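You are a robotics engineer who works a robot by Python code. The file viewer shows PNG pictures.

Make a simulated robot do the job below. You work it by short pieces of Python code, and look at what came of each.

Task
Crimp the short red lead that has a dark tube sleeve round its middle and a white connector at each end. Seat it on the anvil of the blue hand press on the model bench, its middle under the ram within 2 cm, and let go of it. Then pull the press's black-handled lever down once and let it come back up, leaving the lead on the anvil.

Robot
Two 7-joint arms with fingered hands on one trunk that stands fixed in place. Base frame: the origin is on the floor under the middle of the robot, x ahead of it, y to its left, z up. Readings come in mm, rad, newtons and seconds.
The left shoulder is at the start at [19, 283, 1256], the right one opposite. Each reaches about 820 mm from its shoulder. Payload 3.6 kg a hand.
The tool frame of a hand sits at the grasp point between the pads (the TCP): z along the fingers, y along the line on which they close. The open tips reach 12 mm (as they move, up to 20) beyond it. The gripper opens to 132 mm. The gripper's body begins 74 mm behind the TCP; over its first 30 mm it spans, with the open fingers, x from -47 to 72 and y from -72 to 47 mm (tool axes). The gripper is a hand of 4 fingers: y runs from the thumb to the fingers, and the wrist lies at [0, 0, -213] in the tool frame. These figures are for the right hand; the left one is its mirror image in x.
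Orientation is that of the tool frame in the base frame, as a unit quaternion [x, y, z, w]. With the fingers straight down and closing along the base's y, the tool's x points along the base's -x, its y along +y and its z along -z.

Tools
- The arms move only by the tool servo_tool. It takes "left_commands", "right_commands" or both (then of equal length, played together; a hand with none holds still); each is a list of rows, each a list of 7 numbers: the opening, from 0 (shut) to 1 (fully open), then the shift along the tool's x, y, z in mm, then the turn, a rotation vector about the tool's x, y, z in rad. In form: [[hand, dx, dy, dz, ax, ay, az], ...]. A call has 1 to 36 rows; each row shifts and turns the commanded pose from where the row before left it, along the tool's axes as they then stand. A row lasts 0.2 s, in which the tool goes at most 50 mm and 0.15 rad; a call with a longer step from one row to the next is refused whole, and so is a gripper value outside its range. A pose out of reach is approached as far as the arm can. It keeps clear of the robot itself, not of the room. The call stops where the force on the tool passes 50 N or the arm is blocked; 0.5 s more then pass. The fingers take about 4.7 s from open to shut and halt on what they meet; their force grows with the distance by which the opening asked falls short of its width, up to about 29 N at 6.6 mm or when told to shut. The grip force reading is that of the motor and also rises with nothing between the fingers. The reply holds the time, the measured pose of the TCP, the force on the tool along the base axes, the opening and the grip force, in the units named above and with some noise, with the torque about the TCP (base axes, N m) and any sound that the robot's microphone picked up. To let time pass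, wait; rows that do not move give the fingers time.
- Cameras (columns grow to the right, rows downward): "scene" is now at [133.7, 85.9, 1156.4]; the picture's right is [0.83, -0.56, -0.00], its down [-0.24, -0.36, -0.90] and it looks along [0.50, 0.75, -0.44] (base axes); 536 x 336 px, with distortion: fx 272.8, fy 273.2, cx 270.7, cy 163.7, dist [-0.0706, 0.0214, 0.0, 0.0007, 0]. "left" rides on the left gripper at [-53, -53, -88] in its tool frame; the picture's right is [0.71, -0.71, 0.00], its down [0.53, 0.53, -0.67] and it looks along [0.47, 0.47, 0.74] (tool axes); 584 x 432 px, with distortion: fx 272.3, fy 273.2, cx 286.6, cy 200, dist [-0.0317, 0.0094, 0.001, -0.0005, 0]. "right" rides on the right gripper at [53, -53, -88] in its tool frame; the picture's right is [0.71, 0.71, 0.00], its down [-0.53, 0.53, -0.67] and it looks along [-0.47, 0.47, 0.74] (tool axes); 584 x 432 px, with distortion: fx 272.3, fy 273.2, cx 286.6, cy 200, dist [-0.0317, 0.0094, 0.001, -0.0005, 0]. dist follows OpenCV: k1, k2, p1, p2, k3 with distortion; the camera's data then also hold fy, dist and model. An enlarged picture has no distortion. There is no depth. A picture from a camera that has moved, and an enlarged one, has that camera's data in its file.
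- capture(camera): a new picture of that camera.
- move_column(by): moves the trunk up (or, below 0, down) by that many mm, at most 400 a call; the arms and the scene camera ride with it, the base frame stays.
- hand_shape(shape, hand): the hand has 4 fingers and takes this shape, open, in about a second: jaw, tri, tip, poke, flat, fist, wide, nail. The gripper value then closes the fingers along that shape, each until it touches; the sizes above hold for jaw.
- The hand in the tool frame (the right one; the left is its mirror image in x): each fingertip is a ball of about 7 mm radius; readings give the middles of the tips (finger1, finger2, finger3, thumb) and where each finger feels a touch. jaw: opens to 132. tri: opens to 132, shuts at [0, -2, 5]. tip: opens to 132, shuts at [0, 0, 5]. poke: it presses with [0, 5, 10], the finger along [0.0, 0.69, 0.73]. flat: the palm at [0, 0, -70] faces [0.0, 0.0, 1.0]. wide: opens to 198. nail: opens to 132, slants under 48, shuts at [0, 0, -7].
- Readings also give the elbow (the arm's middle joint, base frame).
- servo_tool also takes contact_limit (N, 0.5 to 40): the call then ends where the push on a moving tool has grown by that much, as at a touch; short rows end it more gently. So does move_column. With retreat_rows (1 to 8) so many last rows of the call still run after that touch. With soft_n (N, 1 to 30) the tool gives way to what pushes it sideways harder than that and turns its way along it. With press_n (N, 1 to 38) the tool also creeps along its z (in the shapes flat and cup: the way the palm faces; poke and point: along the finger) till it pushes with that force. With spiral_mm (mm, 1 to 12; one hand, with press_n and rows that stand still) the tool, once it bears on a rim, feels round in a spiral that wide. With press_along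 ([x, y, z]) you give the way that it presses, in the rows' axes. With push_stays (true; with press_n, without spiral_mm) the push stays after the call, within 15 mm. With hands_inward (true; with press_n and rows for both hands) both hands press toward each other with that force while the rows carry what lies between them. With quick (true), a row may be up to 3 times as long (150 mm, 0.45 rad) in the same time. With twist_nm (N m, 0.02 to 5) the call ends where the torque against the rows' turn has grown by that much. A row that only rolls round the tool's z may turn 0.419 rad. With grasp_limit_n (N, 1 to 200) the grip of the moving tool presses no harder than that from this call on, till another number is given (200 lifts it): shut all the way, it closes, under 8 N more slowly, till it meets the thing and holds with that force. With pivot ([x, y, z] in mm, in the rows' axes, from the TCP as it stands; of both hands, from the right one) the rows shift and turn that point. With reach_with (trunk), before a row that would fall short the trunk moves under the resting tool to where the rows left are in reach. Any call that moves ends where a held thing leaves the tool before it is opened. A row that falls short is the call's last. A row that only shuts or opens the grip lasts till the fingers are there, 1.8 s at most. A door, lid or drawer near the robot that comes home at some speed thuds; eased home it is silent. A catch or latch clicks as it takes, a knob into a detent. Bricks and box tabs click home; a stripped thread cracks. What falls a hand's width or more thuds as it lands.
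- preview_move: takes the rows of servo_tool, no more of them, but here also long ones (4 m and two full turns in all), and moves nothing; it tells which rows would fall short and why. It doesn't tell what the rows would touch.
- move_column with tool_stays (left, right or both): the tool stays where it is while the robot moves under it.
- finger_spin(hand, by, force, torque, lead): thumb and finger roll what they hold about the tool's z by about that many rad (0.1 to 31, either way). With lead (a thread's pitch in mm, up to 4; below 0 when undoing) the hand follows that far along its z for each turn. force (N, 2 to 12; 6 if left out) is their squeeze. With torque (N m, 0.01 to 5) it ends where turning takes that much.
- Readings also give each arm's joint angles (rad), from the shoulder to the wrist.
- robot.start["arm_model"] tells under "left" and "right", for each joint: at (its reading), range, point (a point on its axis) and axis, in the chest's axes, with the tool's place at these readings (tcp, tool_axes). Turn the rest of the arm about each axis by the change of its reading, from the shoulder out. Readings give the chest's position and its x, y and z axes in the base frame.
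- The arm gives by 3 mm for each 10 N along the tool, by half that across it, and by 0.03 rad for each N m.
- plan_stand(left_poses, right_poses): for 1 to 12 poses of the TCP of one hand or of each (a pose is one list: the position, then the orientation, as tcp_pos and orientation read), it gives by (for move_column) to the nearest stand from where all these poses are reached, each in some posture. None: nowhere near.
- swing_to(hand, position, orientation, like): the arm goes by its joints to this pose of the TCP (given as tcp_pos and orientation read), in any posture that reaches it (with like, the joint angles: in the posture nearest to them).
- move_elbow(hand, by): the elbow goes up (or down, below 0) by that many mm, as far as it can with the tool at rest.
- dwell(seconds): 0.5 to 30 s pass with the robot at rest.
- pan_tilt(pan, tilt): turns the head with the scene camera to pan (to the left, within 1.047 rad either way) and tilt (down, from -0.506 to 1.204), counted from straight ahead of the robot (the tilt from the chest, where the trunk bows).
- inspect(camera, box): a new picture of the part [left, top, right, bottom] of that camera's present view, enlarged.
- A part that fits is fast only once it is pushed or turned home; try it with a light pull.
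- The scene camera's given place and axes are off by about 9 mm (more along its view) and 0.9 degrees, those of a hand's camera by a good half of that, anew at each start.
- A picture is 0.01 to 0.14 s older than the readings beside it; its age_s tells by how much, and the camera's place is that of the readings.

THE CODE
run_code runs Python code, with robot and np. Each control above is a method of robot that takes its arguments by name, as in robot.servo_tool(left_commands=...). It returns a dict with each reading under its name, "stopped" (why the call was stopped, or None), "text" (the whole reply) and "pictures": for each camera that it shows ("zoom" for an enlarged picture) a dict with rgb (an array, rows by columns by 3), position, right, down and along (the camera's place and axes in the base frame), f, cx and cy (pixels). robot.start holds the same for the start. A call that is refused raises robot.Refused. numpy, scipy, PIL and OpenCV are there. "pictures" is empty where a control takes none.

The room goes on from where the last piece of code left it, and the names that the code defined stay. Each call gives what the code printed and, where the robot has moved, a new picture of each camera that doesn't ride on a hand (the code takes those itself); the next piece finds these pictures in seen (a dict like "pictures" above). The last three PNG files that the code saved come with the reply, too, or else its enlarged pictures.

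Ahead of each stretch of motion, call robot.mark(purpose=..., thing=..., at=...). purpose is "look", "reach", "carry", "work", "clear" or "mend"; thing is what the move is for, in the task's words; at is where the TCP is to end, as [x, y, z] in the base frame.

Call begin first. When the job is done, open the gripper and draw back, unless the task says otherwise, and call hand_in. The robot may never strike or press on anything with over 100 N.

Request:
begin()

```text
The code runs in /workdir/runs/start0.
t: 0.0
left_tcp_pos: [324.0, 349.4, 1365.1]
left_orientation: [-0.001, 1.0, 0.0, 0.0]
left_wrist_force: [-0.1, 0.0, -0.2]
left_moment: [-0.03, -0.02, -0.02]
left_gripper_width: 132.1
left_grasp_force: 0.0
left_shape: jaw
left_fingertips: [[-73.7, 0.0, 5.6], [0.2, 73.5, 5.5], [72.2, -0.1, 4.6], [-0.3, -73.0, 5.4]]
left_joint angles: [-0.099, 2.491, 0.555, 1.66, -0.609, 1.731, -1.101]
left_elbow: [65.7, 460.6, 1510.5]
right_tcp_pos: [351.4, 46.4, 1336.4]
right_orientation: [0.0, 1.0, 0.001, 0.0]
right_wrist_force: [0.4, -0.2, -0.3]
right_moment: [0.03, 0.01, -0.02]
right_gripper_width: 131.9
right_grasp_force: 0.1
right_shape: jaw
right_fingertips: [[72.1, -0.2, 5.1], [0.5, 72.5, 5.0], [-72.1, 0.1, 4.7], [0.4, -73.0, 4.2]]
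right_joint angles: [2.016, 0.302, -0.89, 1.251, 1.894, -2.011, -0.033]
right_elbow: [312.7, -207.7, 1419.8]
trunk travel left (down, up): [-531.0, 144.0]
chest position: [2.6, -0.0, 1254.5]
chest axes: [[1.0, 0.0, -0.0066], [0.0, 1.0, -0.0001], [0.0066, 0.0001, 1.0]]
head pan, tilt: [0.979, 0.45]
at 0 s; pictures: scene
```

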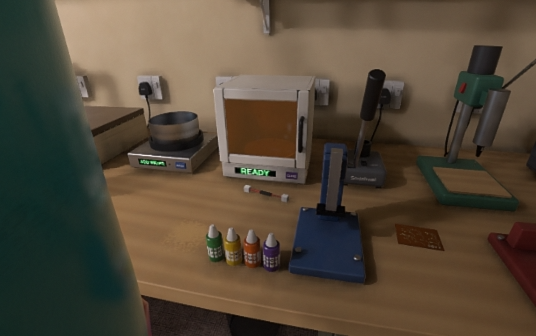

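```python
from PIL import Image
import json
print({k:v for k,v in robot.start.items() if k not in('pictures','text')})
def info(p): return {k:v for k,v in p.items() if k!='rgb'}
print(info(robot.start['pictures']['scene']))
r=robot.inspect(camera='scene',box=[220,50,420,300]); print(r.keys(), info(r['pictures']['zoom'])); Image.fromarray(r['pictures']['zoom']['rgb']).save('z1.png')
for c in ['left','right']:
    r=robot.capture(camera=c); print(info(r['pictures'][c])); Image.fromarray(r['pictures'][c]['rgb']).save(c+'.png')
```

```text
{'stopped': None, 't': 0.0, 'left_tcp_pos': [324.0, 349.4, 1365.1], 'left_orientation': [-0.001, 1.0, 0.0, 0.0], 'left_wrist_force': [-0.1, 0.0, -0.2], 'left_moment': [-0.03, -0.02, -0.02], 'left_gripper_width': 132.1, 'left_grasp_force': 0.0, 'left_shape': 'jaw', 'left_fingertips': [[-73.7, 0.0, 5.6], [0.2, 73.5, 5.5], [72.2, -0.1, 4.6], [-0.3, -73.0, 5.4]], 'left_joint angles': [-0.099, 2.491, 0.555, 1.66, -0.609, 1.731, -1.101], 'left_elbow': [65.7, 460.6, 1510.5], 'right_tcp_pos': [351.4, 46.4, 1336.4], 'right_orientation': [0.0, 1.0, 0.001, 0.0], 'right_wrist_force': [0.4, -0.2, -0.3], 'right_moment': [0.03, 0.01, -0.02], 'right_gripper_width': 131.9, 'right_grasp_force': 0.1, 'right_shape': 'jaw', 'right_fingertips': [[72.1, -0.2, 5.1], [0.5, 72.5, 5.0], [-72.1, 0.1, 4.7], [0.4, -73.0, 4.2]], 'right_joint angles': [2.016, 0.302, -0.89, 1.251, 1.894, -2.011, -0.033], 'right_elbow': [312.7, -207.7, 1419.8], 'trunk travel left (down, up)': [-531.0, 144.0], 'chest position': [2.6, -0.0, 1254.5], 'chest axes': [[1.0, 0.0, -0.0066], [0.0, 1.0, -0.0001], [0.0066, 0.0001, 1.0]], 'head pan, tilt': [0.979, 0.45], 'arm_model': {'left': {'at': [-0.10036, 2.49128, 0.55536, 1.65911, -0.60877, 1.73049, -1.10113], 'range': [[-1.15192, 2.96706], [-0.40143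, 2.56563], [-2.56563, 2.56563], [0.03491, 2.51327], [-2.86234, 2.86234], [-2.00713, 2.00713], [-3.00197, 3.00197]], 'point': [[19.1, 214.5, 1.5], [17.1, 282.5, 1.6], [22.5, 339.3, 75.8], [61.0, 460.2, 256.0], [146.1, 435.7, 294.9], [318.3, 348.4, 327.3], [318.7, 348.4, 272.3]], 'axis': [[0.0002, -0.9553, -0.2956], [0.995, 0.0296, -0.095], [-0.0577, -0.6063, -0.7931], [0.4558, 0.6908, -0.5612], [-0.8797, 0.4458, -0.1657], [0.4515, 0.8923, 0.0033], [-0.0075, 0.0001, 1.0]], 'slides': [False, False, False, False, False, False, False], 'tcp': [319.9, 348.4, 114.4], 'tool_axes': [[-1.0, -0.0012, -0.0075], [-0.0012, 1.0, -0.0001], [0.0075, -0.0001, -1.0]]}, 'right': {'at': [2.01516, 0.30159, -0.89029, 1.2521, 1.89333, -2.01079, -0.03316], 'range': [[-1.15192, 2.96706], [-0.40143, 2.56563], [-2.56563, 2.56563], [0.03491, 2.51327], [-2.86234, 2.86234], [-2.00713, 2.00713], [-3.00197, 3.00197]], 'point': [[19.1, -214.6, 1.5], [37.3, -274.2, 29.0], [121.8, -262.4, 67.5], [311.0, -208.5, 166.6], [340.9, -130.0, 214.4], [346.2, 47.0, 298.0], [346.6, 47.1, 243.0]], 'axis': [[-0.0002, -0.9554, 0.2955], [0.4305, -0.2668, -0.8623], [0.9026, 0.1255, 0.4118], [-0.3356, -0.3939, 0.8557], [0.0268, 0.904, 0.4267], [0.9994, -0.0327, 0.0065], [0.0065, 0.0007, -1.0]], 'slides': [False, False, False, False, False, False, False], 'tcp': [347.6, 47.2, 85.1], 'tool_axes': [[-1.0, -0.0005, -0.0065], [-0.0005, 1.0, 0.0007], [0.0065, 0.0007, -1.0]]}}}
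{'position': array([ 133.7,   85.9, 1156.4]), 'right': array([ 8.296e-01, -5.583e-01, -5.000e-04]), 'down': array([-0.2434, -0.3608, -0.9003]), 'along': array([ 0.5025,  0.7471, -0.4352]), 'f': 272.8, 'cx': 270.7, 'cy': 163.7, 'fy': 273.2, 'dist': array([-0.0706,  0.0214,  0.    ,  0.0007,  0.    ]), 'model': 'radial', 'age_s': 0.027}
dict_keys(['stopped', 'text', '1.29 times; it has an f, cx and cy of its own', 'pictures']) {'position': array([ 133.7,   85.9, 1156.4]), 'right': array([ 8.296e-01, -5.583e-01, -5.000e-04]), 'down': array([-0.2434, -0.3608, -0.9003]), 'along': array([ 0.5025,  0.7471, -0.4352]), 'f': 351.1, 'cx': 201.9, 'cy': 150.5, 'age_s': 0.027}
{'position': array([ 375.8,  296.6, 1452.4]), 'right': array([-0.7064, -0.7078, -0.001 ]), 'down': array([-0.5276,  0.5257,  0.6673]), 'along': array([-0.4718,  0.4719, -0.7448]), 'f': 272.3, 'cx': 286.6, 'cy': 200.0, 'fy': 273.2, 'dist': array([-0.0317,  0.0094,  0.001 , -0.0005,  0.    ]), 'model': 'radial', 'age_s': 0.047}
{'position': array([ 298.2,   -5.2, 1423.3]), 'right': array([-0.7077,  0.7065,  0.0017]), 'down': array([0.526 , 0.5252, 0.669 ]), 'along': array([ 0.4717,  0.4743, -0.7433]), 'f': 272.3, 'cx': 286.6, 'cy': 200.0, 'fy': 273.2, 'dist': array([-0.0317,  0.0094,  0.001 , -0.0005,  0.    ]), 'model': 'radial', 'age_s': 0.031}
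at 0 s; pictures: z1.png, left.png, right.png
```

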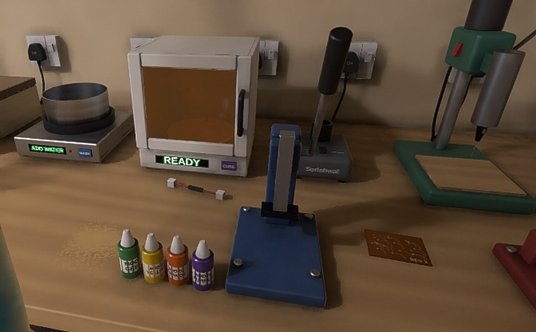

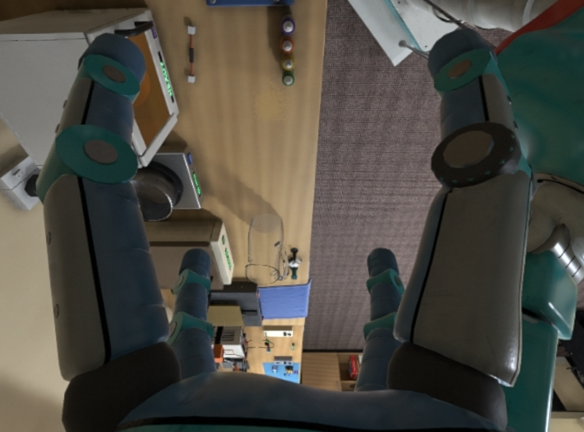

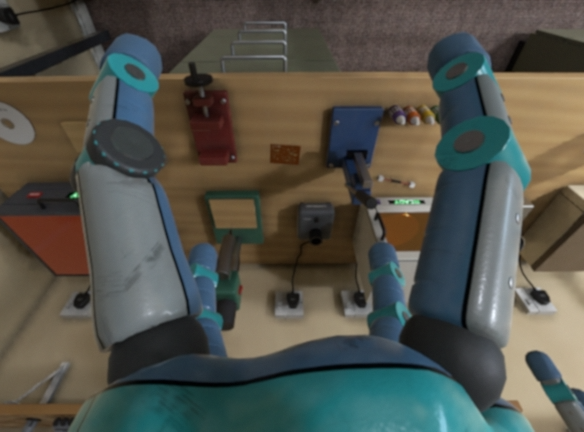

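```python
Z={}
def zoom(cam,box,name):
    r=robot.inspect(camera=cam,box=box); p=r['pictures']['zoom']; Z[name]=p
    im=Image.fromarray(p['rgb']); im=im.resize((im.width*2,im.height*2),Image.LANCZOS); im.save(name+'.png'); print(name,p['rgb'].shape,info(p)); return p
zoom('scene',[280,130,400,290],'s_press')
zoom('scene',[225,165,315,221],'s_lead')
zoom('right',[310,95,430,225],'r_press')
```

```text
s_press (332, 536, 3) {'position': array([ 133.7,   85.9, 1156.4]), 'right': array([ 8.296e-01, -5.583e-01, -5.000e-04]), 'down': array([-0.2434, -0.3608, -0.9003]), 'along': array([ 0.5025,  0.7471, -0.4352]), 'f': 552.4, 'cx': 124.0, 'cy': 69.1, 'age_s': 0.027}
s_lead (332, 536, 3) {'position': array([ 133.7,   85.9, 1156.4]), 'right': array([ 8.296e-01, -5.583e-01, -5.000e-04]), 'down': array([-0.2434, -0.3608, -0.9003]), 'along': array([ 0.5025,  0.7471, -0.4352]), 'f': 1610.5, 'cx': 272.4, 'cy': -7.9, 'age_s': 0.027}
r_press (436, 584, 3) {'position': array([ 298.2,   -5.2, 1423.3]), 'right': array([-0.7077,  0.7065,  0.0017]), 'down': array([0.526 , 0.5252, 0.669 ]), 'along': array([ 0.4717,  0.4743, -0.7433]), 'f': 905.3, 'cx': 11.4, 'cy': 353.0, 'age_s': 0.031}
at 0 s; pictures: s_press.png, s_lead.png, r_press.png
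```

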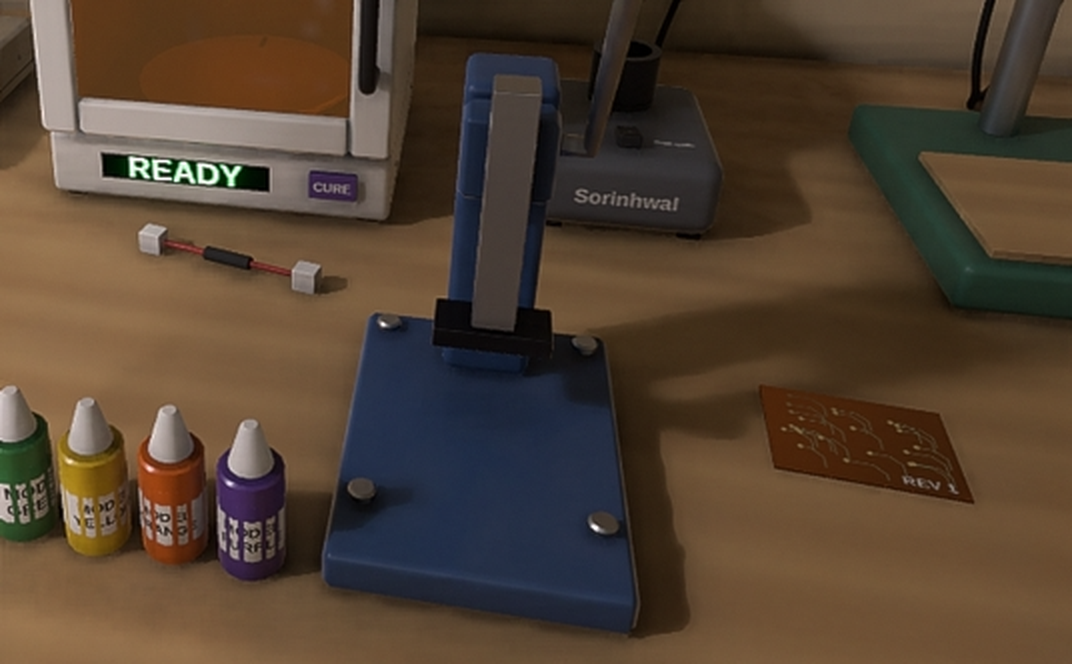

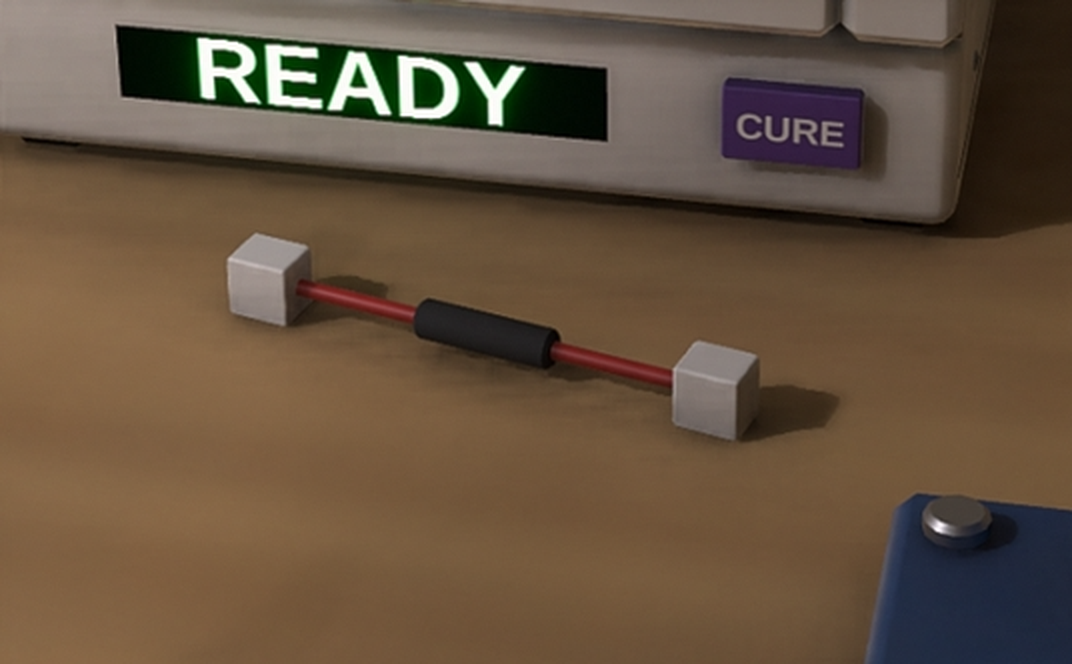

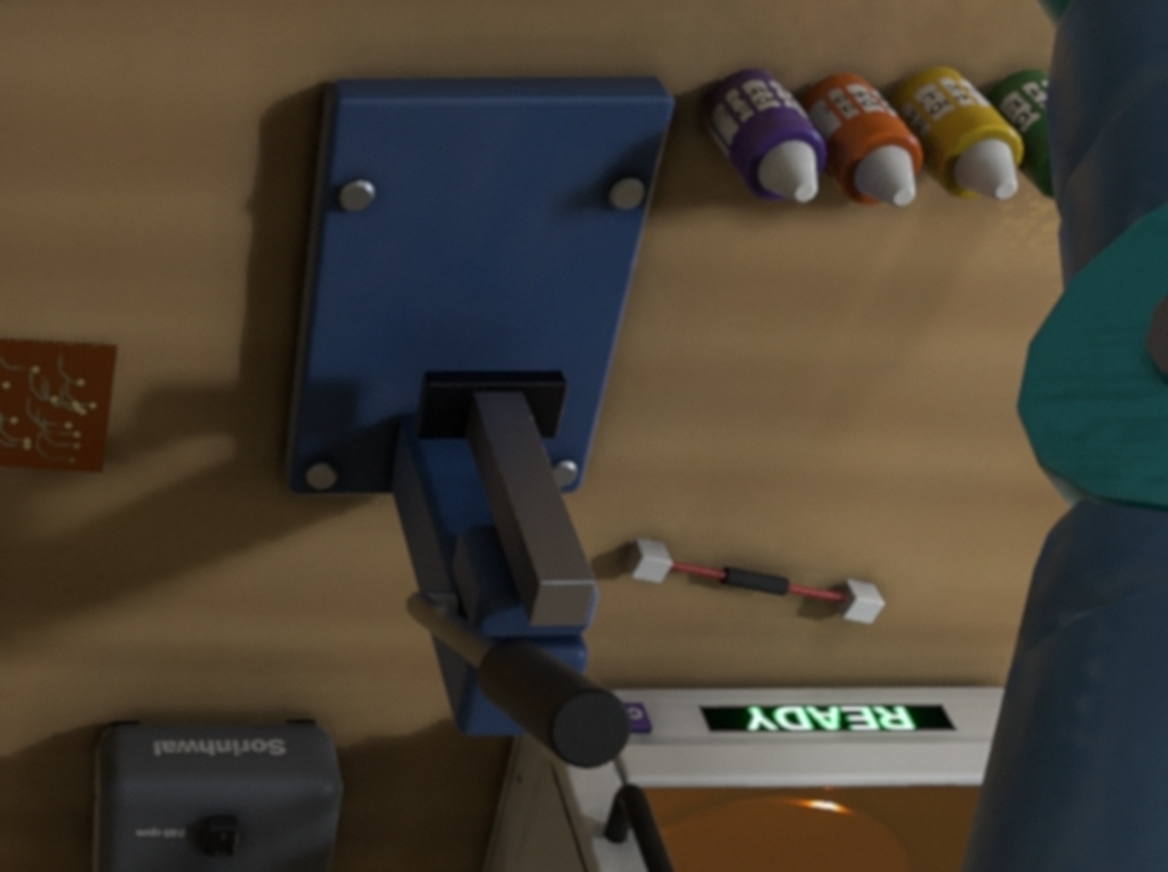

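```python
zoom('scene',[310,60,410,190],'s_lever')
zoom('left',[160,0,310,100],'l_lead')
zoom('scene',[290,180,380,236],'s_ram')
```

```text
s_lever (332, 536, 3) {'position': array([ 133.7,   85.9, 1156.4]), 'right': array([ 8.296e-01, -5.583e-01, -5.000e-04]), 'down': array([-0.2434, -0.3608, -0.9003]), 'along': array([ 0.5025,  0.7471, -0.4352]), 'f': 680.8, 'cx': 40.6, 'cy': 265.0, 'age_s': 0.027}
l_lead (436, 584, 3) {'position': array([ 375.8,  296.6, 1452.4]), 'right': array([-0.7064, -0.7078, -0.001 ]), 'down': array([-0.5276,  0.5257,  0.6673]), 'along': array([-0.4718,  0.4719, -0.7448]), 'f': 1039.6, 'cx': 492.7, 'cy': 798.2, 'age_s': 0.047}
s_ram (332, 536, 3) {'position': array([ 133.7,   85.9, 1156.4]), 'right': array([ 8.296e-01, -5.583e-01, -5.000e-04]), 'down': array([-0.2434, -0.3608, -0.9003]), 'along': array([ 0.5025,  0.7471, -0.4352]), 'f': 1588.1, 'cx': -111.1, 'cy': -95.1, 'age_s': 0.027}
at 0 s; pictures: s_lever.png, l_lead.png, s_ram.png
```

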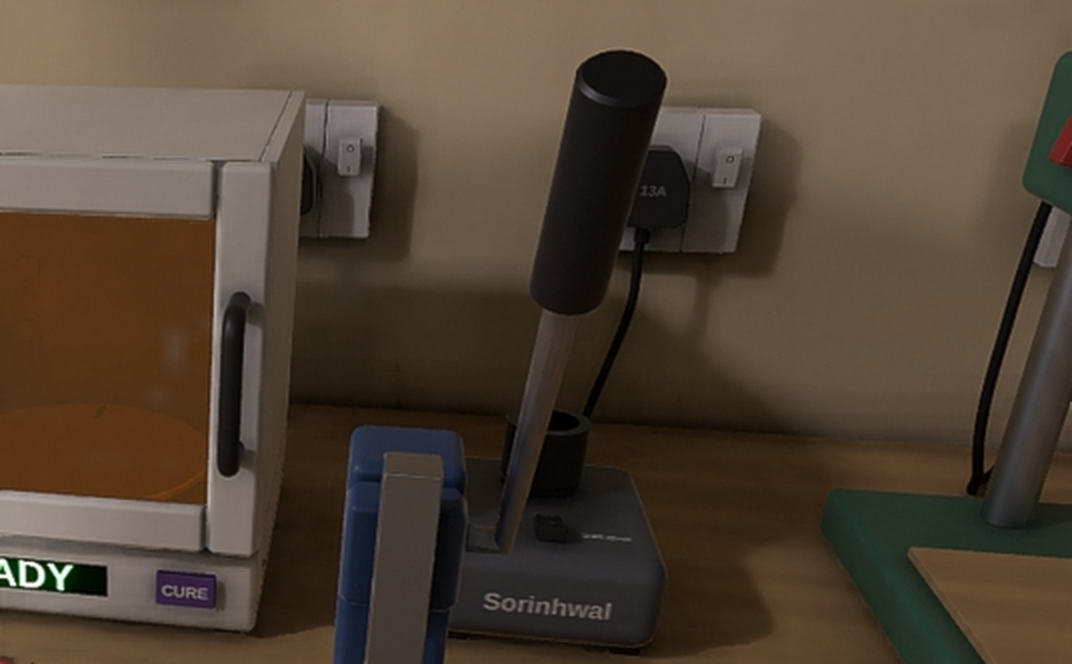

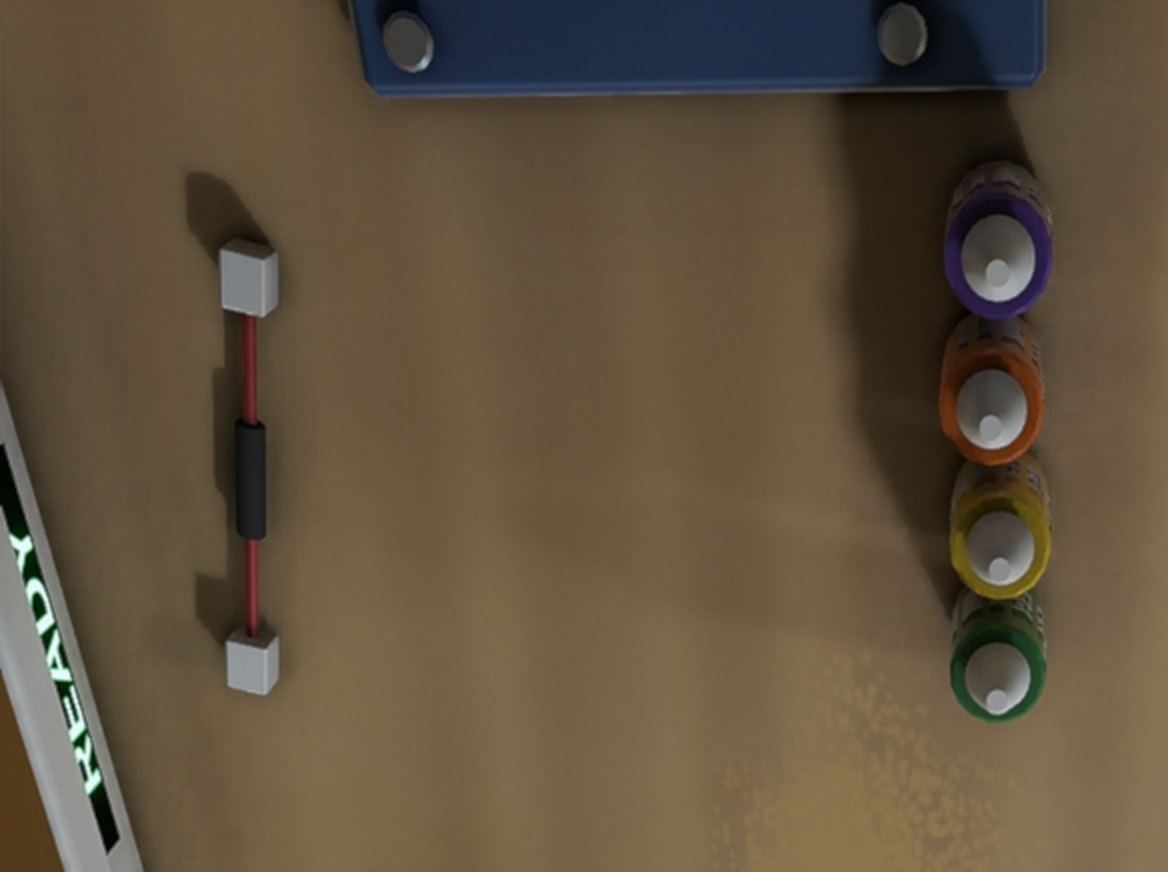

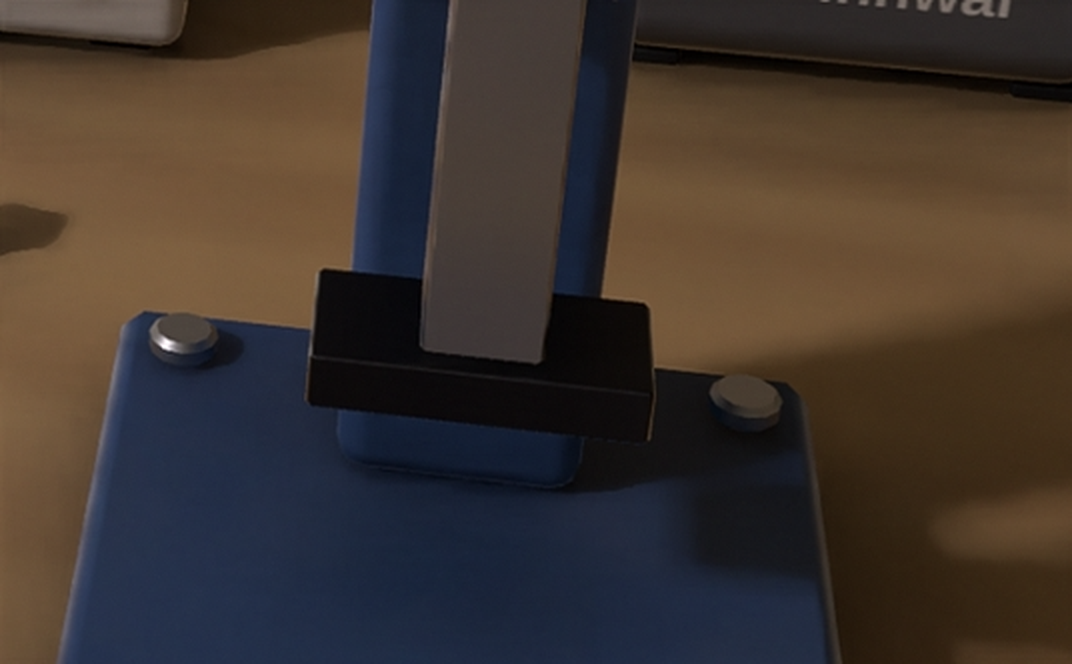

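```python
np.set_printoptions(precision=1,suppress=True,linewidth=160)
def ray(name,u,v,s=2):
    p=Z[name]; u=(u+.5)/s-.5; v=(v+.5)/s-.5
    d=np.array(p['along'])+np.array(p['right'])*(u-p['cx'])/p['f']+np.array(p['down'])*(v-p['cy'])/p.get('fy',p['f'])
    return np.array(p['position'],float),d/np.linalg.norm(d)
def tri(*obs):
    A=np.zeros((3,3));b=np.zeros(3);rs=[ray(*o) for o in obs]
    for o,d in rs:
        M=np.eye(3)-np.outer(d,d);A+=M;b+=M@o
    X=np.linalg.solve(A,b)
    return X,np.array([np.linalg.norm(np.cross(X-o,d)) for o,d in rs])
def onz(name,u,v,z,s=2):
    o,d=ray(name,u,v,s);return o+d*(z-o[2])/d[2]
pts={
'A':[('s_lead',717,362),('l_lead',242,283),('r_press',653,564)],
'B':[('s_lead',270,252),('l_lead',247,667),('r_press',866,605)],
'sleeve':[('s_lead',486,333),('l_lead',251,480),('r_press',755,581)],
'boltFL':[('s_press',361,487),('l_lead',902,33),('r_press',627,193)],
'boltRL':[('s_ram',184,329),('l_lead',406,42),('r_press',564,474)],
'boltFR':[('s_press',603,521),('r_press',356,196)],
'boltRR':[('s_ram',745,391),('r_press',321,476)],
'purple':[('s_press',250,424),('l_lead',997,273),('r_press',805,194)],
'orange':[('s_press',169,409),('l_lead',990,428),('r_press',902,197)],
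'yellow':[('s_press',86,402),('l_lead',999,571),('r_press',1006,190)],
'dieFLtop':[('s_ram',310,357),('r_press',566,385)],
'dieFRtop':[('s_ram',653,394),('r_press',425,386)],
'dieRRtop':[('s_ram',648,304),('r_press',420,437)],
'dieRLtop':[('s_ram',321,269),('r_press',556,436)],
'ramtopFL':[('s_lever',385,474),('r_press',592,582)],
'ramtopFR':[('s_lever',442,477),('r_press',541,582)],
'ramtopRR':[('s_lever',441,455),('r_press',531,624)],
'handtop':[('s_lever',621,76),('r_press',591,728)],
'hub':[('s_lever',505,545),('r_press',418,604)],
'baseFL':[('s_press',326,556),('r_press',672,97),('l_lead',1040,80)],
'baseFR':[('s_press',636,600),('r_press',338,97)],
}
P={}
for k,o in pts.items():
    X,e=tri(*o);P[k]=X;print(k,X,e)
    if len(o)==3: print('    ',[tri(o[i],o[j])[0] for i,j in[(0,1),(0,2),(1,2)]])
```

```text
A [439.4 499.6 831.4] [9.5 6.6 4.1]
     [array([442.4, 500.7, 829.7]), array([433.8, 483.1, 843.9]), array([437.9, 509.7, 819.9])]
B [388.2 580.  833.2] [10.2  6.9  4.7]
     [array([391.2, 581.4, 831.6]), array([384.1, 560.6, 845.7]), array([385.2, 592.1, 821.1])]
sleeve [414.3 540.5 826.3] [9.7 6.5 3.5]
     [array([416.6, 541.2, 824.3]), array([411.3, 526.4, 835.9]), array([411.7, 548.8, 819.4])]
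boltFL [354.7 344.6 839.9] [6.1 4.  2.6]
     [array([356.3, 344.8, 838.3]), array([352.3, 336.7, 848.6]), array([352.8, 348.6, 835.1])]
boltRL [436.9 427.2 841.2] [8.5 5.5 3.6]
     [array([439.5, 427.7, 839.1]), array([432.3, 415.4, 851.5]), array([435.3, 433.9, 834.4])]
boltFR [417.9 273.2 847.1] [3.3 3.3]
boltRR [498.2 352.5 849.8] [4.3 4.3]
purple [310.2 358.2 883.8] [6.2 3.9 2.5]
     [array([311.5, 358.2, 882.3]), array([309.4, 351.4, 890.1]), array([307.9, 361.6, 881.4])]
orange [289.  381.8 884. ] [6.4 4.4 2.3]
     [array([290.2, 382.1, 882.9]), array([288.4, 373.5, 891.1]), array([286.1, 385.9, 879.8])]
yellow [264.5 403.2 884. ] [6.6 4.5 2.5]
     [array([265.9, 403.5, 883. ]), array([264.5, 394.1, 891.3]), array([261.3, 407.4, 879.7])]
dieFLtop [401.2 354.4 893.8] [4.1 4.1]
dieFRtop [434.9 321.2 893.7] [3.9 3.9]
dieRRtop [447.8 334.6 896.3] [4.2 4.2]
dieRLtop [414.7 367.2 896.5] [4.2 4.2]
ramtopFL [414.3 346.7 997.4] [3.8 3.8]
ramtopFR [424.6 334.4 998.7] [4.2 4.2]
ramtopRR [435.7 345.2 999.4] [4.2 4.2]
handtop [ 405.5  282.1 1117.9] [3.6 3.6]
hub [469.1 343.2 961.1] [5. 5.]
baseFL [325.  328.4 834.5] [5.9 2.2 3.9]
     [array([323.6, 321.5, 842.4]), array([326.3, 328.3, 832.8]), array([323. , 331.8, 831.1])]
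baseFR [401.  243.3 843.8] [2.8 2.8]
at 0 s; pictures: none, as the robot has not moved
```

```python
zoom('scene',[205,65,325,190],'s_box')
zoom('left',[60,0,260,170],'l_box')
zoom('right',[345,165,455,265],'r_box')
```

```text
s_box (332, 536, 3) {'position': array([ 133.7,   85.9, 1156.4]), 'right': array([ 0.8, -0.6, -0. ]), 'down': array([-0.2, -0.4, -0.9]), 'along': array([ 0.5,  0.7, -0.4]), 'f': 716.9, 'cx': 283.3, 'cy': 262.4, 'age_s': 0.027}
l_box (436, 584, 3) {'position': array([ 375.8,  296.6, 1452.4]), 'right': array([-0.7, -0.7, -0. ]), 'down': array([-0.5,  0.5,  0.7]), 'along': array([-0.5,  0.5, -0.7]), 'f': 679.0, 'cx': 614.9, 'cy': 511.0, 'age_s': 0.047}
r_box (436, 584, 3) {'position': array([ 298.2,   -5.2, 1423.3]), 'right': array([-0.7,  0.7,  0. ]), 'down': array([0.5, 0.5, 0.7]), 'along': array([ 0.5,  0.5, -0.7]), 'f': 1178.1, 'cx': -203.8, 'cy': 153.1, 'age_s': 0.031}
at 0 s; pictures: s_box.png, l_box.png, r_box.png
```

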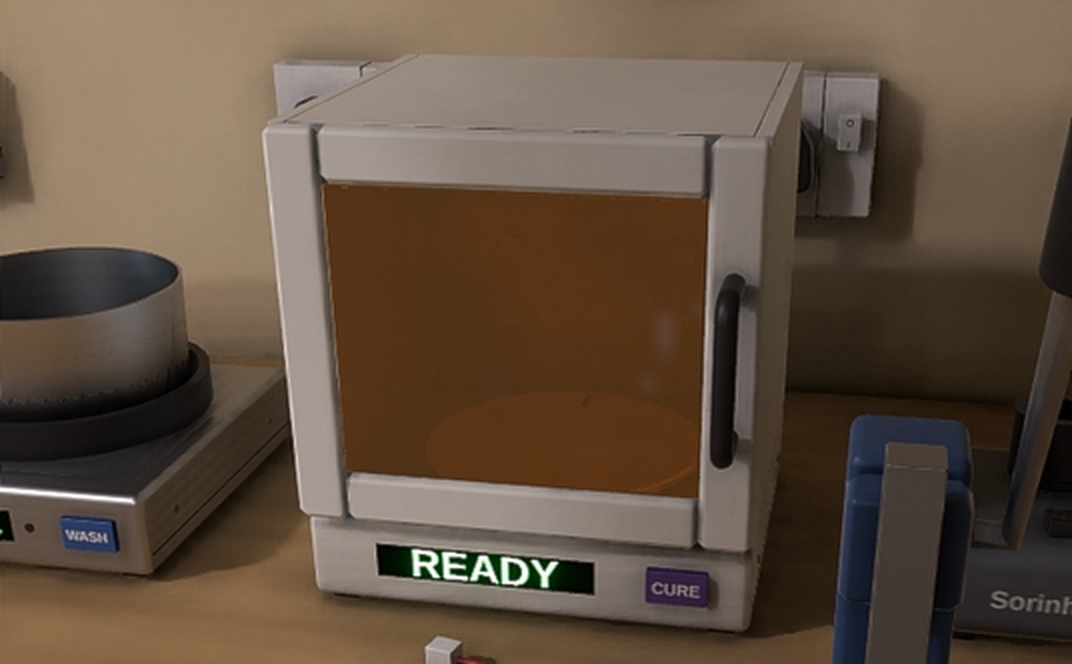

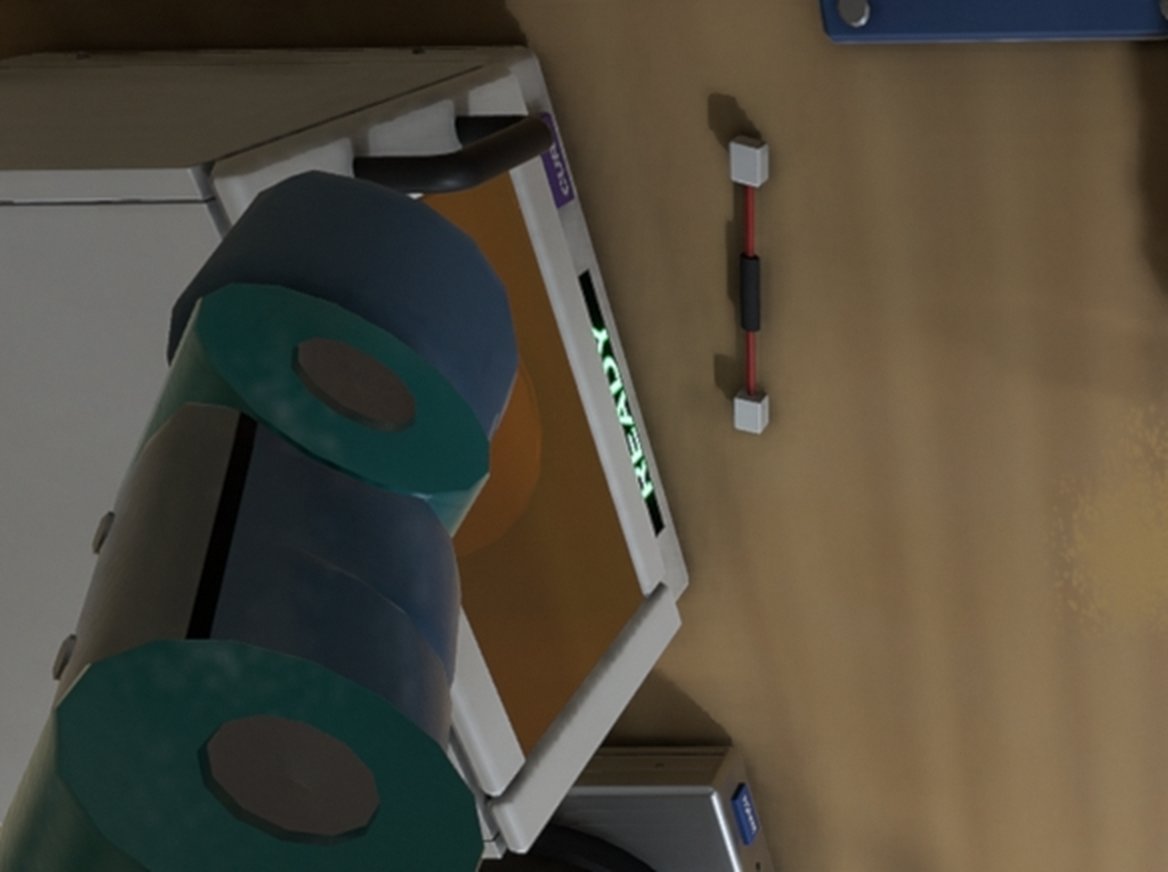

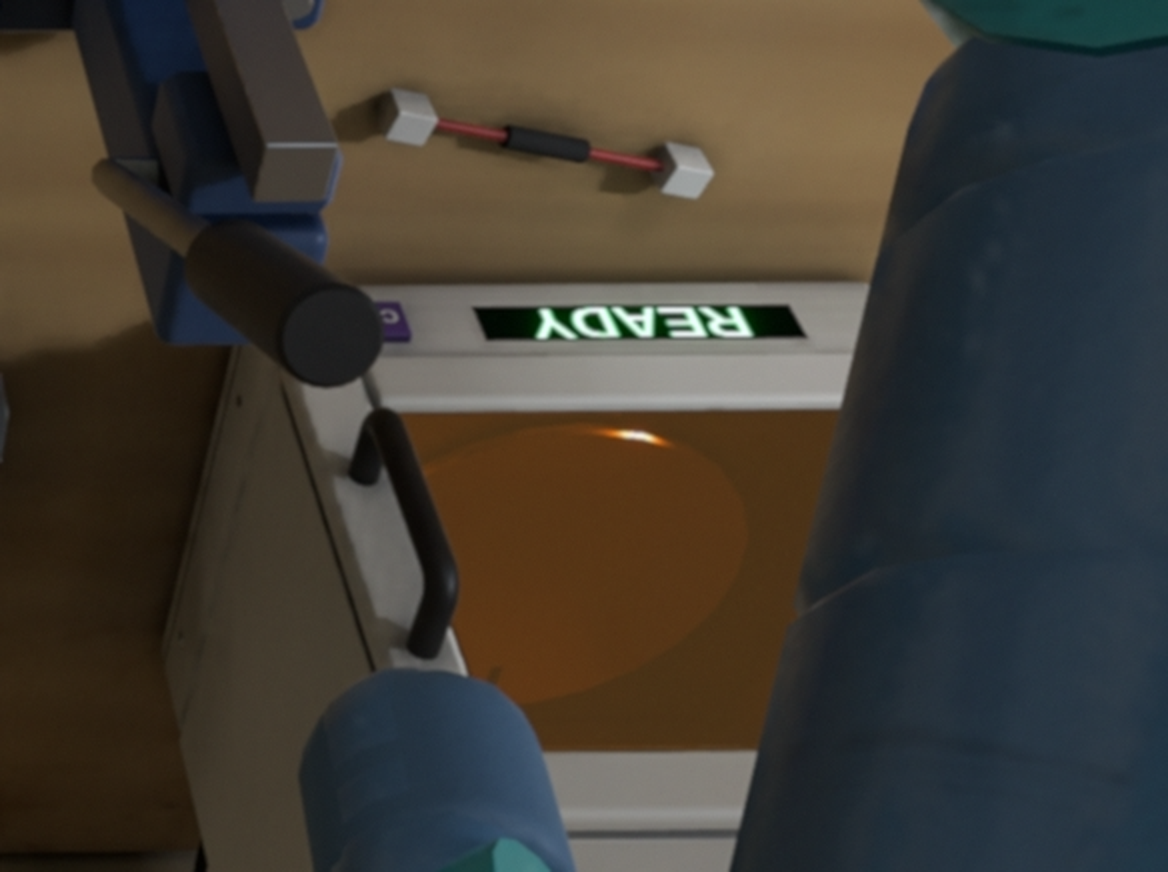

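```python
from scipy.optimize import least_squares
from scipy.spatial.transform import Rotation as Rot
pts.update({
'dispTR':[('s_lead',607,68),('l_box',578,275),('r_box',486,340)],
'dispBR':[('s_lead',607,141),('l_box',589,270),('r_box',472,307)],
'dispTL':[('s_lead',116,26),('l_box',656,537),('r_box',808,338)],
'dispBL':[('s_lead',121,96),('l_box',665,529),('r_box',787,305)],
'cureTL':[('s_lead',724,84),('l_box',560,208),('r_box',411,338)],
'doorTL':[('s_box',264,129),('l_box',522,851)],
'doorBL':[('s_box',302,512),('l_box',681,622)],
'doorTR':[('s_box',770,141),('l_box',215,172)],
'hdlB':[('s_box',721,461),('l_box',540,135),('r_box',383,422)],
'hdlT':[('s_box',730,292),('l_box',455,172),('r_box',440,580)],
'wash':[('s_box',87,535),('l_box',745,814)],
'baseRL':[('s_ram',131,318),('l_lead',372,88)],
'colTL':[('s_lever',356,428),('r_press',548,735)],
})
pts.pop('colTL')
for k in ['baseFL','baseFR','hub','sleeve','baseRL','doorTR']: pass
camof=lambda n:{'s':'scene','l':'left','r':'right'}[n[0]]
CAL={c:np.zeros(6) for c in['scene','left','right']}
def campose(name,cal=None):
    p=Z[name]; c=(cal or CAL)[camof(name)]
    R=np.array([p['right'],p['down'],p['along']],float).T
    return np.array(p['position'])+R@c[:3], R@Rot.from_rotvec(c[3:]).as_matrix(),p
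def proj(name,X,cal=None,s=2):
    o,R,p=campose(name,cal); q=(np.asarray(X)-o)@R
    return np.stack([(q[...,0]/q[...,2]*p['f']+p['cx']+.5)*s-.5,(q[...,1]/q[...,2]*p['f']+p['cy']+.5)*s-.5],-1)
def ray(name,u,v,s=2):
    o,R,p=campose(name); u=(u+.5)/s-.5; v=(v+.5)/s-.5
    d=R@np.array([(u-p['cx'])/p['f'],(v-p['cy'])/p['f'],1]); return o,d/np.linalg.norm(d)
keys=list(pts)
X0=np.array([tri(*pts[k])[0] for k in keys])
def res(x):
    cal={c:x[6*i:6*i+6] for i,c in enumerate(CAL)}; X=dict(zip(keys,x[18:].reshape(-1,3))); r=[]
    for k in keys:
        for n,u,v in pts[k]: r+=list((proj(n,X[k],cal)-[u,v])/(2*Z[n]['f'])/0.001)
    r+=list(cal['scene']/[4,4,7,.009,.009,.009])
    for c in['left','right']: r+=list(cal[c]/[2.5,2.5,4,.0055,.0055,.0055])
    for g in[['A','B'],['boltFL','boltRL','boltFR','boltRR'],['purple','orange','yellow'],['dieFLtop','dieFRtop','dieRRtop','dieRLtop'],['dispTR','dispTL'],['dispBR','dispBL']]:
        z=np.array([X[k][2] for k in g]); r+=list((z-z.mean())/.4)
    r+=list((X['doorTL']-X['doorBL'])[:2]/1.5)
    return np.array(r)
sol=least_squares(res,np.r_[np.zeros(18),X0.ravel()],loss='soft_l1',x_scale='jac')
for i,c in enumerate(CAL): CAL[c]=sol.x[6*i:6*i+6]; print(c,CAL[c][:3],np.degrees(CAL[c][3:]))
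P=dict(zip(keys,sol.x[18:].reshape(-1,3)))
O=np.mean([P[k] for k in['dieFLtop','dieFRtop','dieRRtop','dieRLtop']],0);O[2]=0
uu=P['boltFR']+P['boltRR']-P['boltFL']-P['boltRL']; vv=P['boltRL']+P['boltRR']-P['boltFL']-P['boltFR']
print(O,np.degrees(np.arctan2(uu[1],uu[0])),np.degrees(np.arctan2(vv[1],vv[0])))
a=(np.arctan2(uu[1],uu[0])+np.arctan2(vv[1],vv[0])-np.pi/2)/2
RB=Rot.from_euler('z',a).as_matrix()
toB=lambda X:(np.asarray(X)-O)@RB
frB=lambda X:np.asarray(X)@RB.T+O
for k in keys: print(k,P[k],toB(P[k]),tri(*pts[k])[1])
```

```text
scene [-2.8  0.1  0.3] [-0.4 -1.4 -0.1]
left [ 0.3 -0.8 -0.2] [-0.3 -0.7 -0.1]
right [-0.3  0.7 -0.1] [-0. -0.  0.]
[430.  363.1   0. ] -44.5772609550754 45.448038459604476
A [442.7 518.4 812.4] [-99.9 119.6 812.4] [0.8 0.9 1.6]
B [389.6 603.3 812.5] [-197.4  142.8  812.5] [0.9 1.  1.7]
sleeve [416.3 561.2 805.9] [-148.8  131.6  805.9] [0.3 0.2 0.1]
boltFL [355.1 355.8 824.3] [-48.2 -57.7 824.3] [0.4 0.4 0.3]
boltRL [439.8 441.8 824.3] [-48.3  62.9 824.3] [0.4 0.5 0.8]
boltFR [423.7 288.4 824.4] [ 47.9 -57.6 824.4] [0.2 0.2]
boltRR [508.2 374.1 824.4] [ 47.9  62.7 824.4] [0.3 0.3]
purple [309.3 369.1 869.9] [-90.2 -80.4 869.9] [0.2 0.2 0.4]
orange [287.2 393.6 869.9] [-123.1  -78.4  869.9] [0.2 0.3 0.4]
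yellow [261.9 415.6 869.9] [-156.6  -80.5  869.9] [0.2 0.2 0.4]
dieFLtop [404.7 372.5 874.6] [-24.6 -11.  874.6] [0. 0.]
dieFRtop [440.1 338.  874.6] [ 24.8 -10.8 874.6] [0.1 0.1]
dieRRtop [455.  353.7 874.9] [ 24.4  10.9 874.9] [0. 0.]
dieRLtop [420.1 388.1 874.8] [-24.6  10.9 874.8] [0. 0.]
ramtopFL [417.9 363.1 984.3] [ -8.6  -8.5 984.3] [0.3 0.3]
ramtopFR [428.8 350.2 985.6] [  8.2 -10.  985.6] [0.1 0.1]
ramtopRR [440.3 361.8 986. ] [  8.3   6.4 986. ] [0.1 0.1]
handtop [ 408.1  293.5 1111.1] [  33.2  -64.9 1111.1] [0.1 0.1]
hub [476.  361.1 944.6] [ 34.2  30.9 944.6] [0.7 0.7]
baseFL [324.7 339.  818.2] [-58.1 -91.  818.2] [0.1 0.3 0.1]
baseFR [405.8 256.6 822. ] [ 57.5 -92.8 822. ] [0.4 0.4]
dispTR [467.9 593.2 837.2] [-134.5  190.5  837.2] [0.5 0.7 0.6]
dispBR [468.8 596.8 817.7] [-136.3  193.7  817.7] [0.6 0.4 0.2]
dispTL [390.1 670.2 837.1] [-243.9  190.8  837.1] [0.7 0.8 0.6]
dispBL [390.6 674.1 817.6] [-246.3  193.9  817.6] [0.3 1.1 0.8]
cureTL [484.9 575.4 836.5] [-109.9  189.8  836.5] [0.3 0.5 0.7]
doorTL [ 361.4  691.8 1037.3] [-279.5  186.1 1037.3] [0. 0.]
doorBL [360.8 689.8 853.5] [-278.6  184.2  853.5] [0.8 0.8]
doorTR [ 517.8  540.4 1038.4] [ -61.8  188.  1038.4] [0. 0.]
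hdlB [486.7 526.1 910.4] [-74.  156.  910.4] [0.8 0.4 0.9]
hdlT [485.  521.  985.2] [-71.6 151.2 985.2] [1.7 1.3 2.7]
wash [278.  783.7 825.3] [-403.4  193.   825.3] [0.3 0.3]
baseRL [441.5 457.8 816.4] [-58.2  75.5 816.4] [0.2 0.2]
at 0 s; pictures: none, as the robot has not moved
```

```python
zt=812.4
c=[onz('s_lead',*q,zt) for q in[(696,342),(759,353),(738,381),(674,371)]];print([toB(x) for x in c],[np.linalg.norm(c[i]-c[i-1]) for i in range(4)])
def onplane(name,u,v,X,n):
    o,d=ray(name,u,v);return o+d*((X-o)@n)/(d@n)
ld=(P['A']-P['B']);ld/=np.linalg.norm(ld);ln=np.cross([0,0,1],ld)
print('cube bottom',toB(onplane('s_lead',736,440,c[2],ln)))
for q in[(430,298),(417,333),(558,331),(547,367),(620,357),(617,374)]: print(q,toB(onplane('s_lead',*q,P['sleeve'],Z['s_lead']['along'])))
print('col foot',[toB(onz('s_ram',*q,820)) for q in[(338,458),(578,488)]])
print('die bottom',toB(onplane('s_ram',650,441,P['dieFRtop'],RB[:,1])))
print('base bottom',toB(onplane('s_press',634,633,P['baseFR'],RB[:,1])))
print('col top',[toB(onz('r_press',*q,975)) for q in[(464,733),(490,640),(585,640),(490,635)]])
print('head',toB(tri(('s_lever',463,495),('r_press',500,607))[0]),toB(tri(('s_lever',458,432),('r_press',464,733))[0]), toB(tri(('s_lever',455,612),('r_press',458,538))[0]))
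print('grip',[toB(onplane('s_lever',*q,frB([33.7,0,0]),RB[:,0])) for q in[(621,76),(568,292)]], [toB(onplane('s_lever',*q,P['handtop'],RB[:,1])) for q in[(575,76),(667,78)]])
print(toB(tri(('s_lever',568,290),('r_press',513,673))[0]))
# finger in tool frame from right cam
import cv2
def toolray(u,v):
    K=np.array([[272.3,0,286.6],[0,273.2,200],[0,0,1]]);x,y=cv2.undistortPoints(np.array([[[u,v]]],float),K,np.array([-0.0317,0.0094,0.001,-0.0005,0]))[0,0]
    return np.array([53,-53,-88.]),np.array([-.472,.472,.744])+x*np.array([.707,.707,0])+y*np.array([-.526,.526,-.668])
for q,yy in[((132,72),-8),((127,150),-9),((133,58),0),((137,165),0),((150,350),0),((152,385),0)]:
    o,d=toolray(*q);print(q,o+d*(-yy-o[0])/d[0])
for q,yy in[((203,254),0),((203,280),0),((208,325),0)]:
    o,d=toolray(*q);print(q,o+d*(yy-o[1])/d[1])
zoom('right',[480,320,584,432],'r_lh')
zoom('left',[384,0,584,432],'l_side')
```

```text
[array([-104.7,  126.3,  812.4]), array([-92. , 124.7, 812.4]), array([-94.5, 114.1, 812.4]), array([-107.2,  115.2,  812.4])] [np.float64(11.349116369073732), np.float64(12.853400709695396), np.float64(10.898436254112658), np.float64(12.77003759614655)]
cube bottom [-94.7 114.2 798.7]
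(430, 298) [-160.2  132.5  812.2]
(417, 333) [-162.2  129.   805.8]
(558, 331) [-134.2  134.5  806.3]
(547, 367) [-135.8  130.9  799.7]
(620, 357) [-121.5  134.5  801.6]
(617, 374) [-121.8  133.   798.5]
col foot [array([-19.5,  36.9, 820. ]), array([ 20. ,  36.6, 820. ])]
die bottom [ 25.1 -10.8 866. ]
base bottom [ 58.9 -92.8 805.2]
col top [array([ 18.3,  63. , 975. ]), array([ 16.3,  22. , 975. ]), array([-14.4,  22.3, 975. ]), array([ 16.6,  19.9, 975. ])]
head [ 15.7   9.8 972.1] [ 17.1  67.  970.5] [ 18.9  18.3 924.1]
grip [array([  33.7,  -62.1, 1110.7]), array([  33.7,  -31.1, 1051.1])] [array([  23.3,  -64.9, 1110.8]), array([  43.1,  -64.9, 1110.8])]
[  33.6  -30.5 1051.5]
(132, 72) [  8.  -66.3 -12. ]
(127, 150) [  9.  -55.5 -39.9]
(133, 58) [  0.  -71.7   9.1]
(137, 165) [  0.  -52.2 -32.7]
(150, 350) [  0.  -33.9 -70.4]
(152, 385) [  0.  -31.7 -75.3]
(203, 254) [-64.4   0.    2.4]
(203, 280) [-56.5   0.  -17. ]
(208, 325) [-42.8   0.  -42.6]
r_lh (436, 584, 3) {'position': array([ 298.2,   -5.2, 1423.3]), 'right': array([-0.7,  0.7,  0. ]), 'down': array([0.5, 0.5, 0.7]), 'along': array([ 0.5,  0.5, -0.7]), 'f': 1030.8, 'cx': -626.9, 'cy': -460.5, 'age_s': 0.031}
l_side (436, 584, 3) {'position': array([ 375.8,  296.6, 1452.4]), 'right': array([-0.7, -0.7, -0. ]), 'down': array([-0.5,  0.5,  0.7]), 'along': array([-0.5,  0.5, -0.7]), 'f': 268.6, 'cx': 268.5, 'cy': 202.9, 'age_s': 0.047}
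at 0 s; pictures: r_lh.png, l_side.png
```

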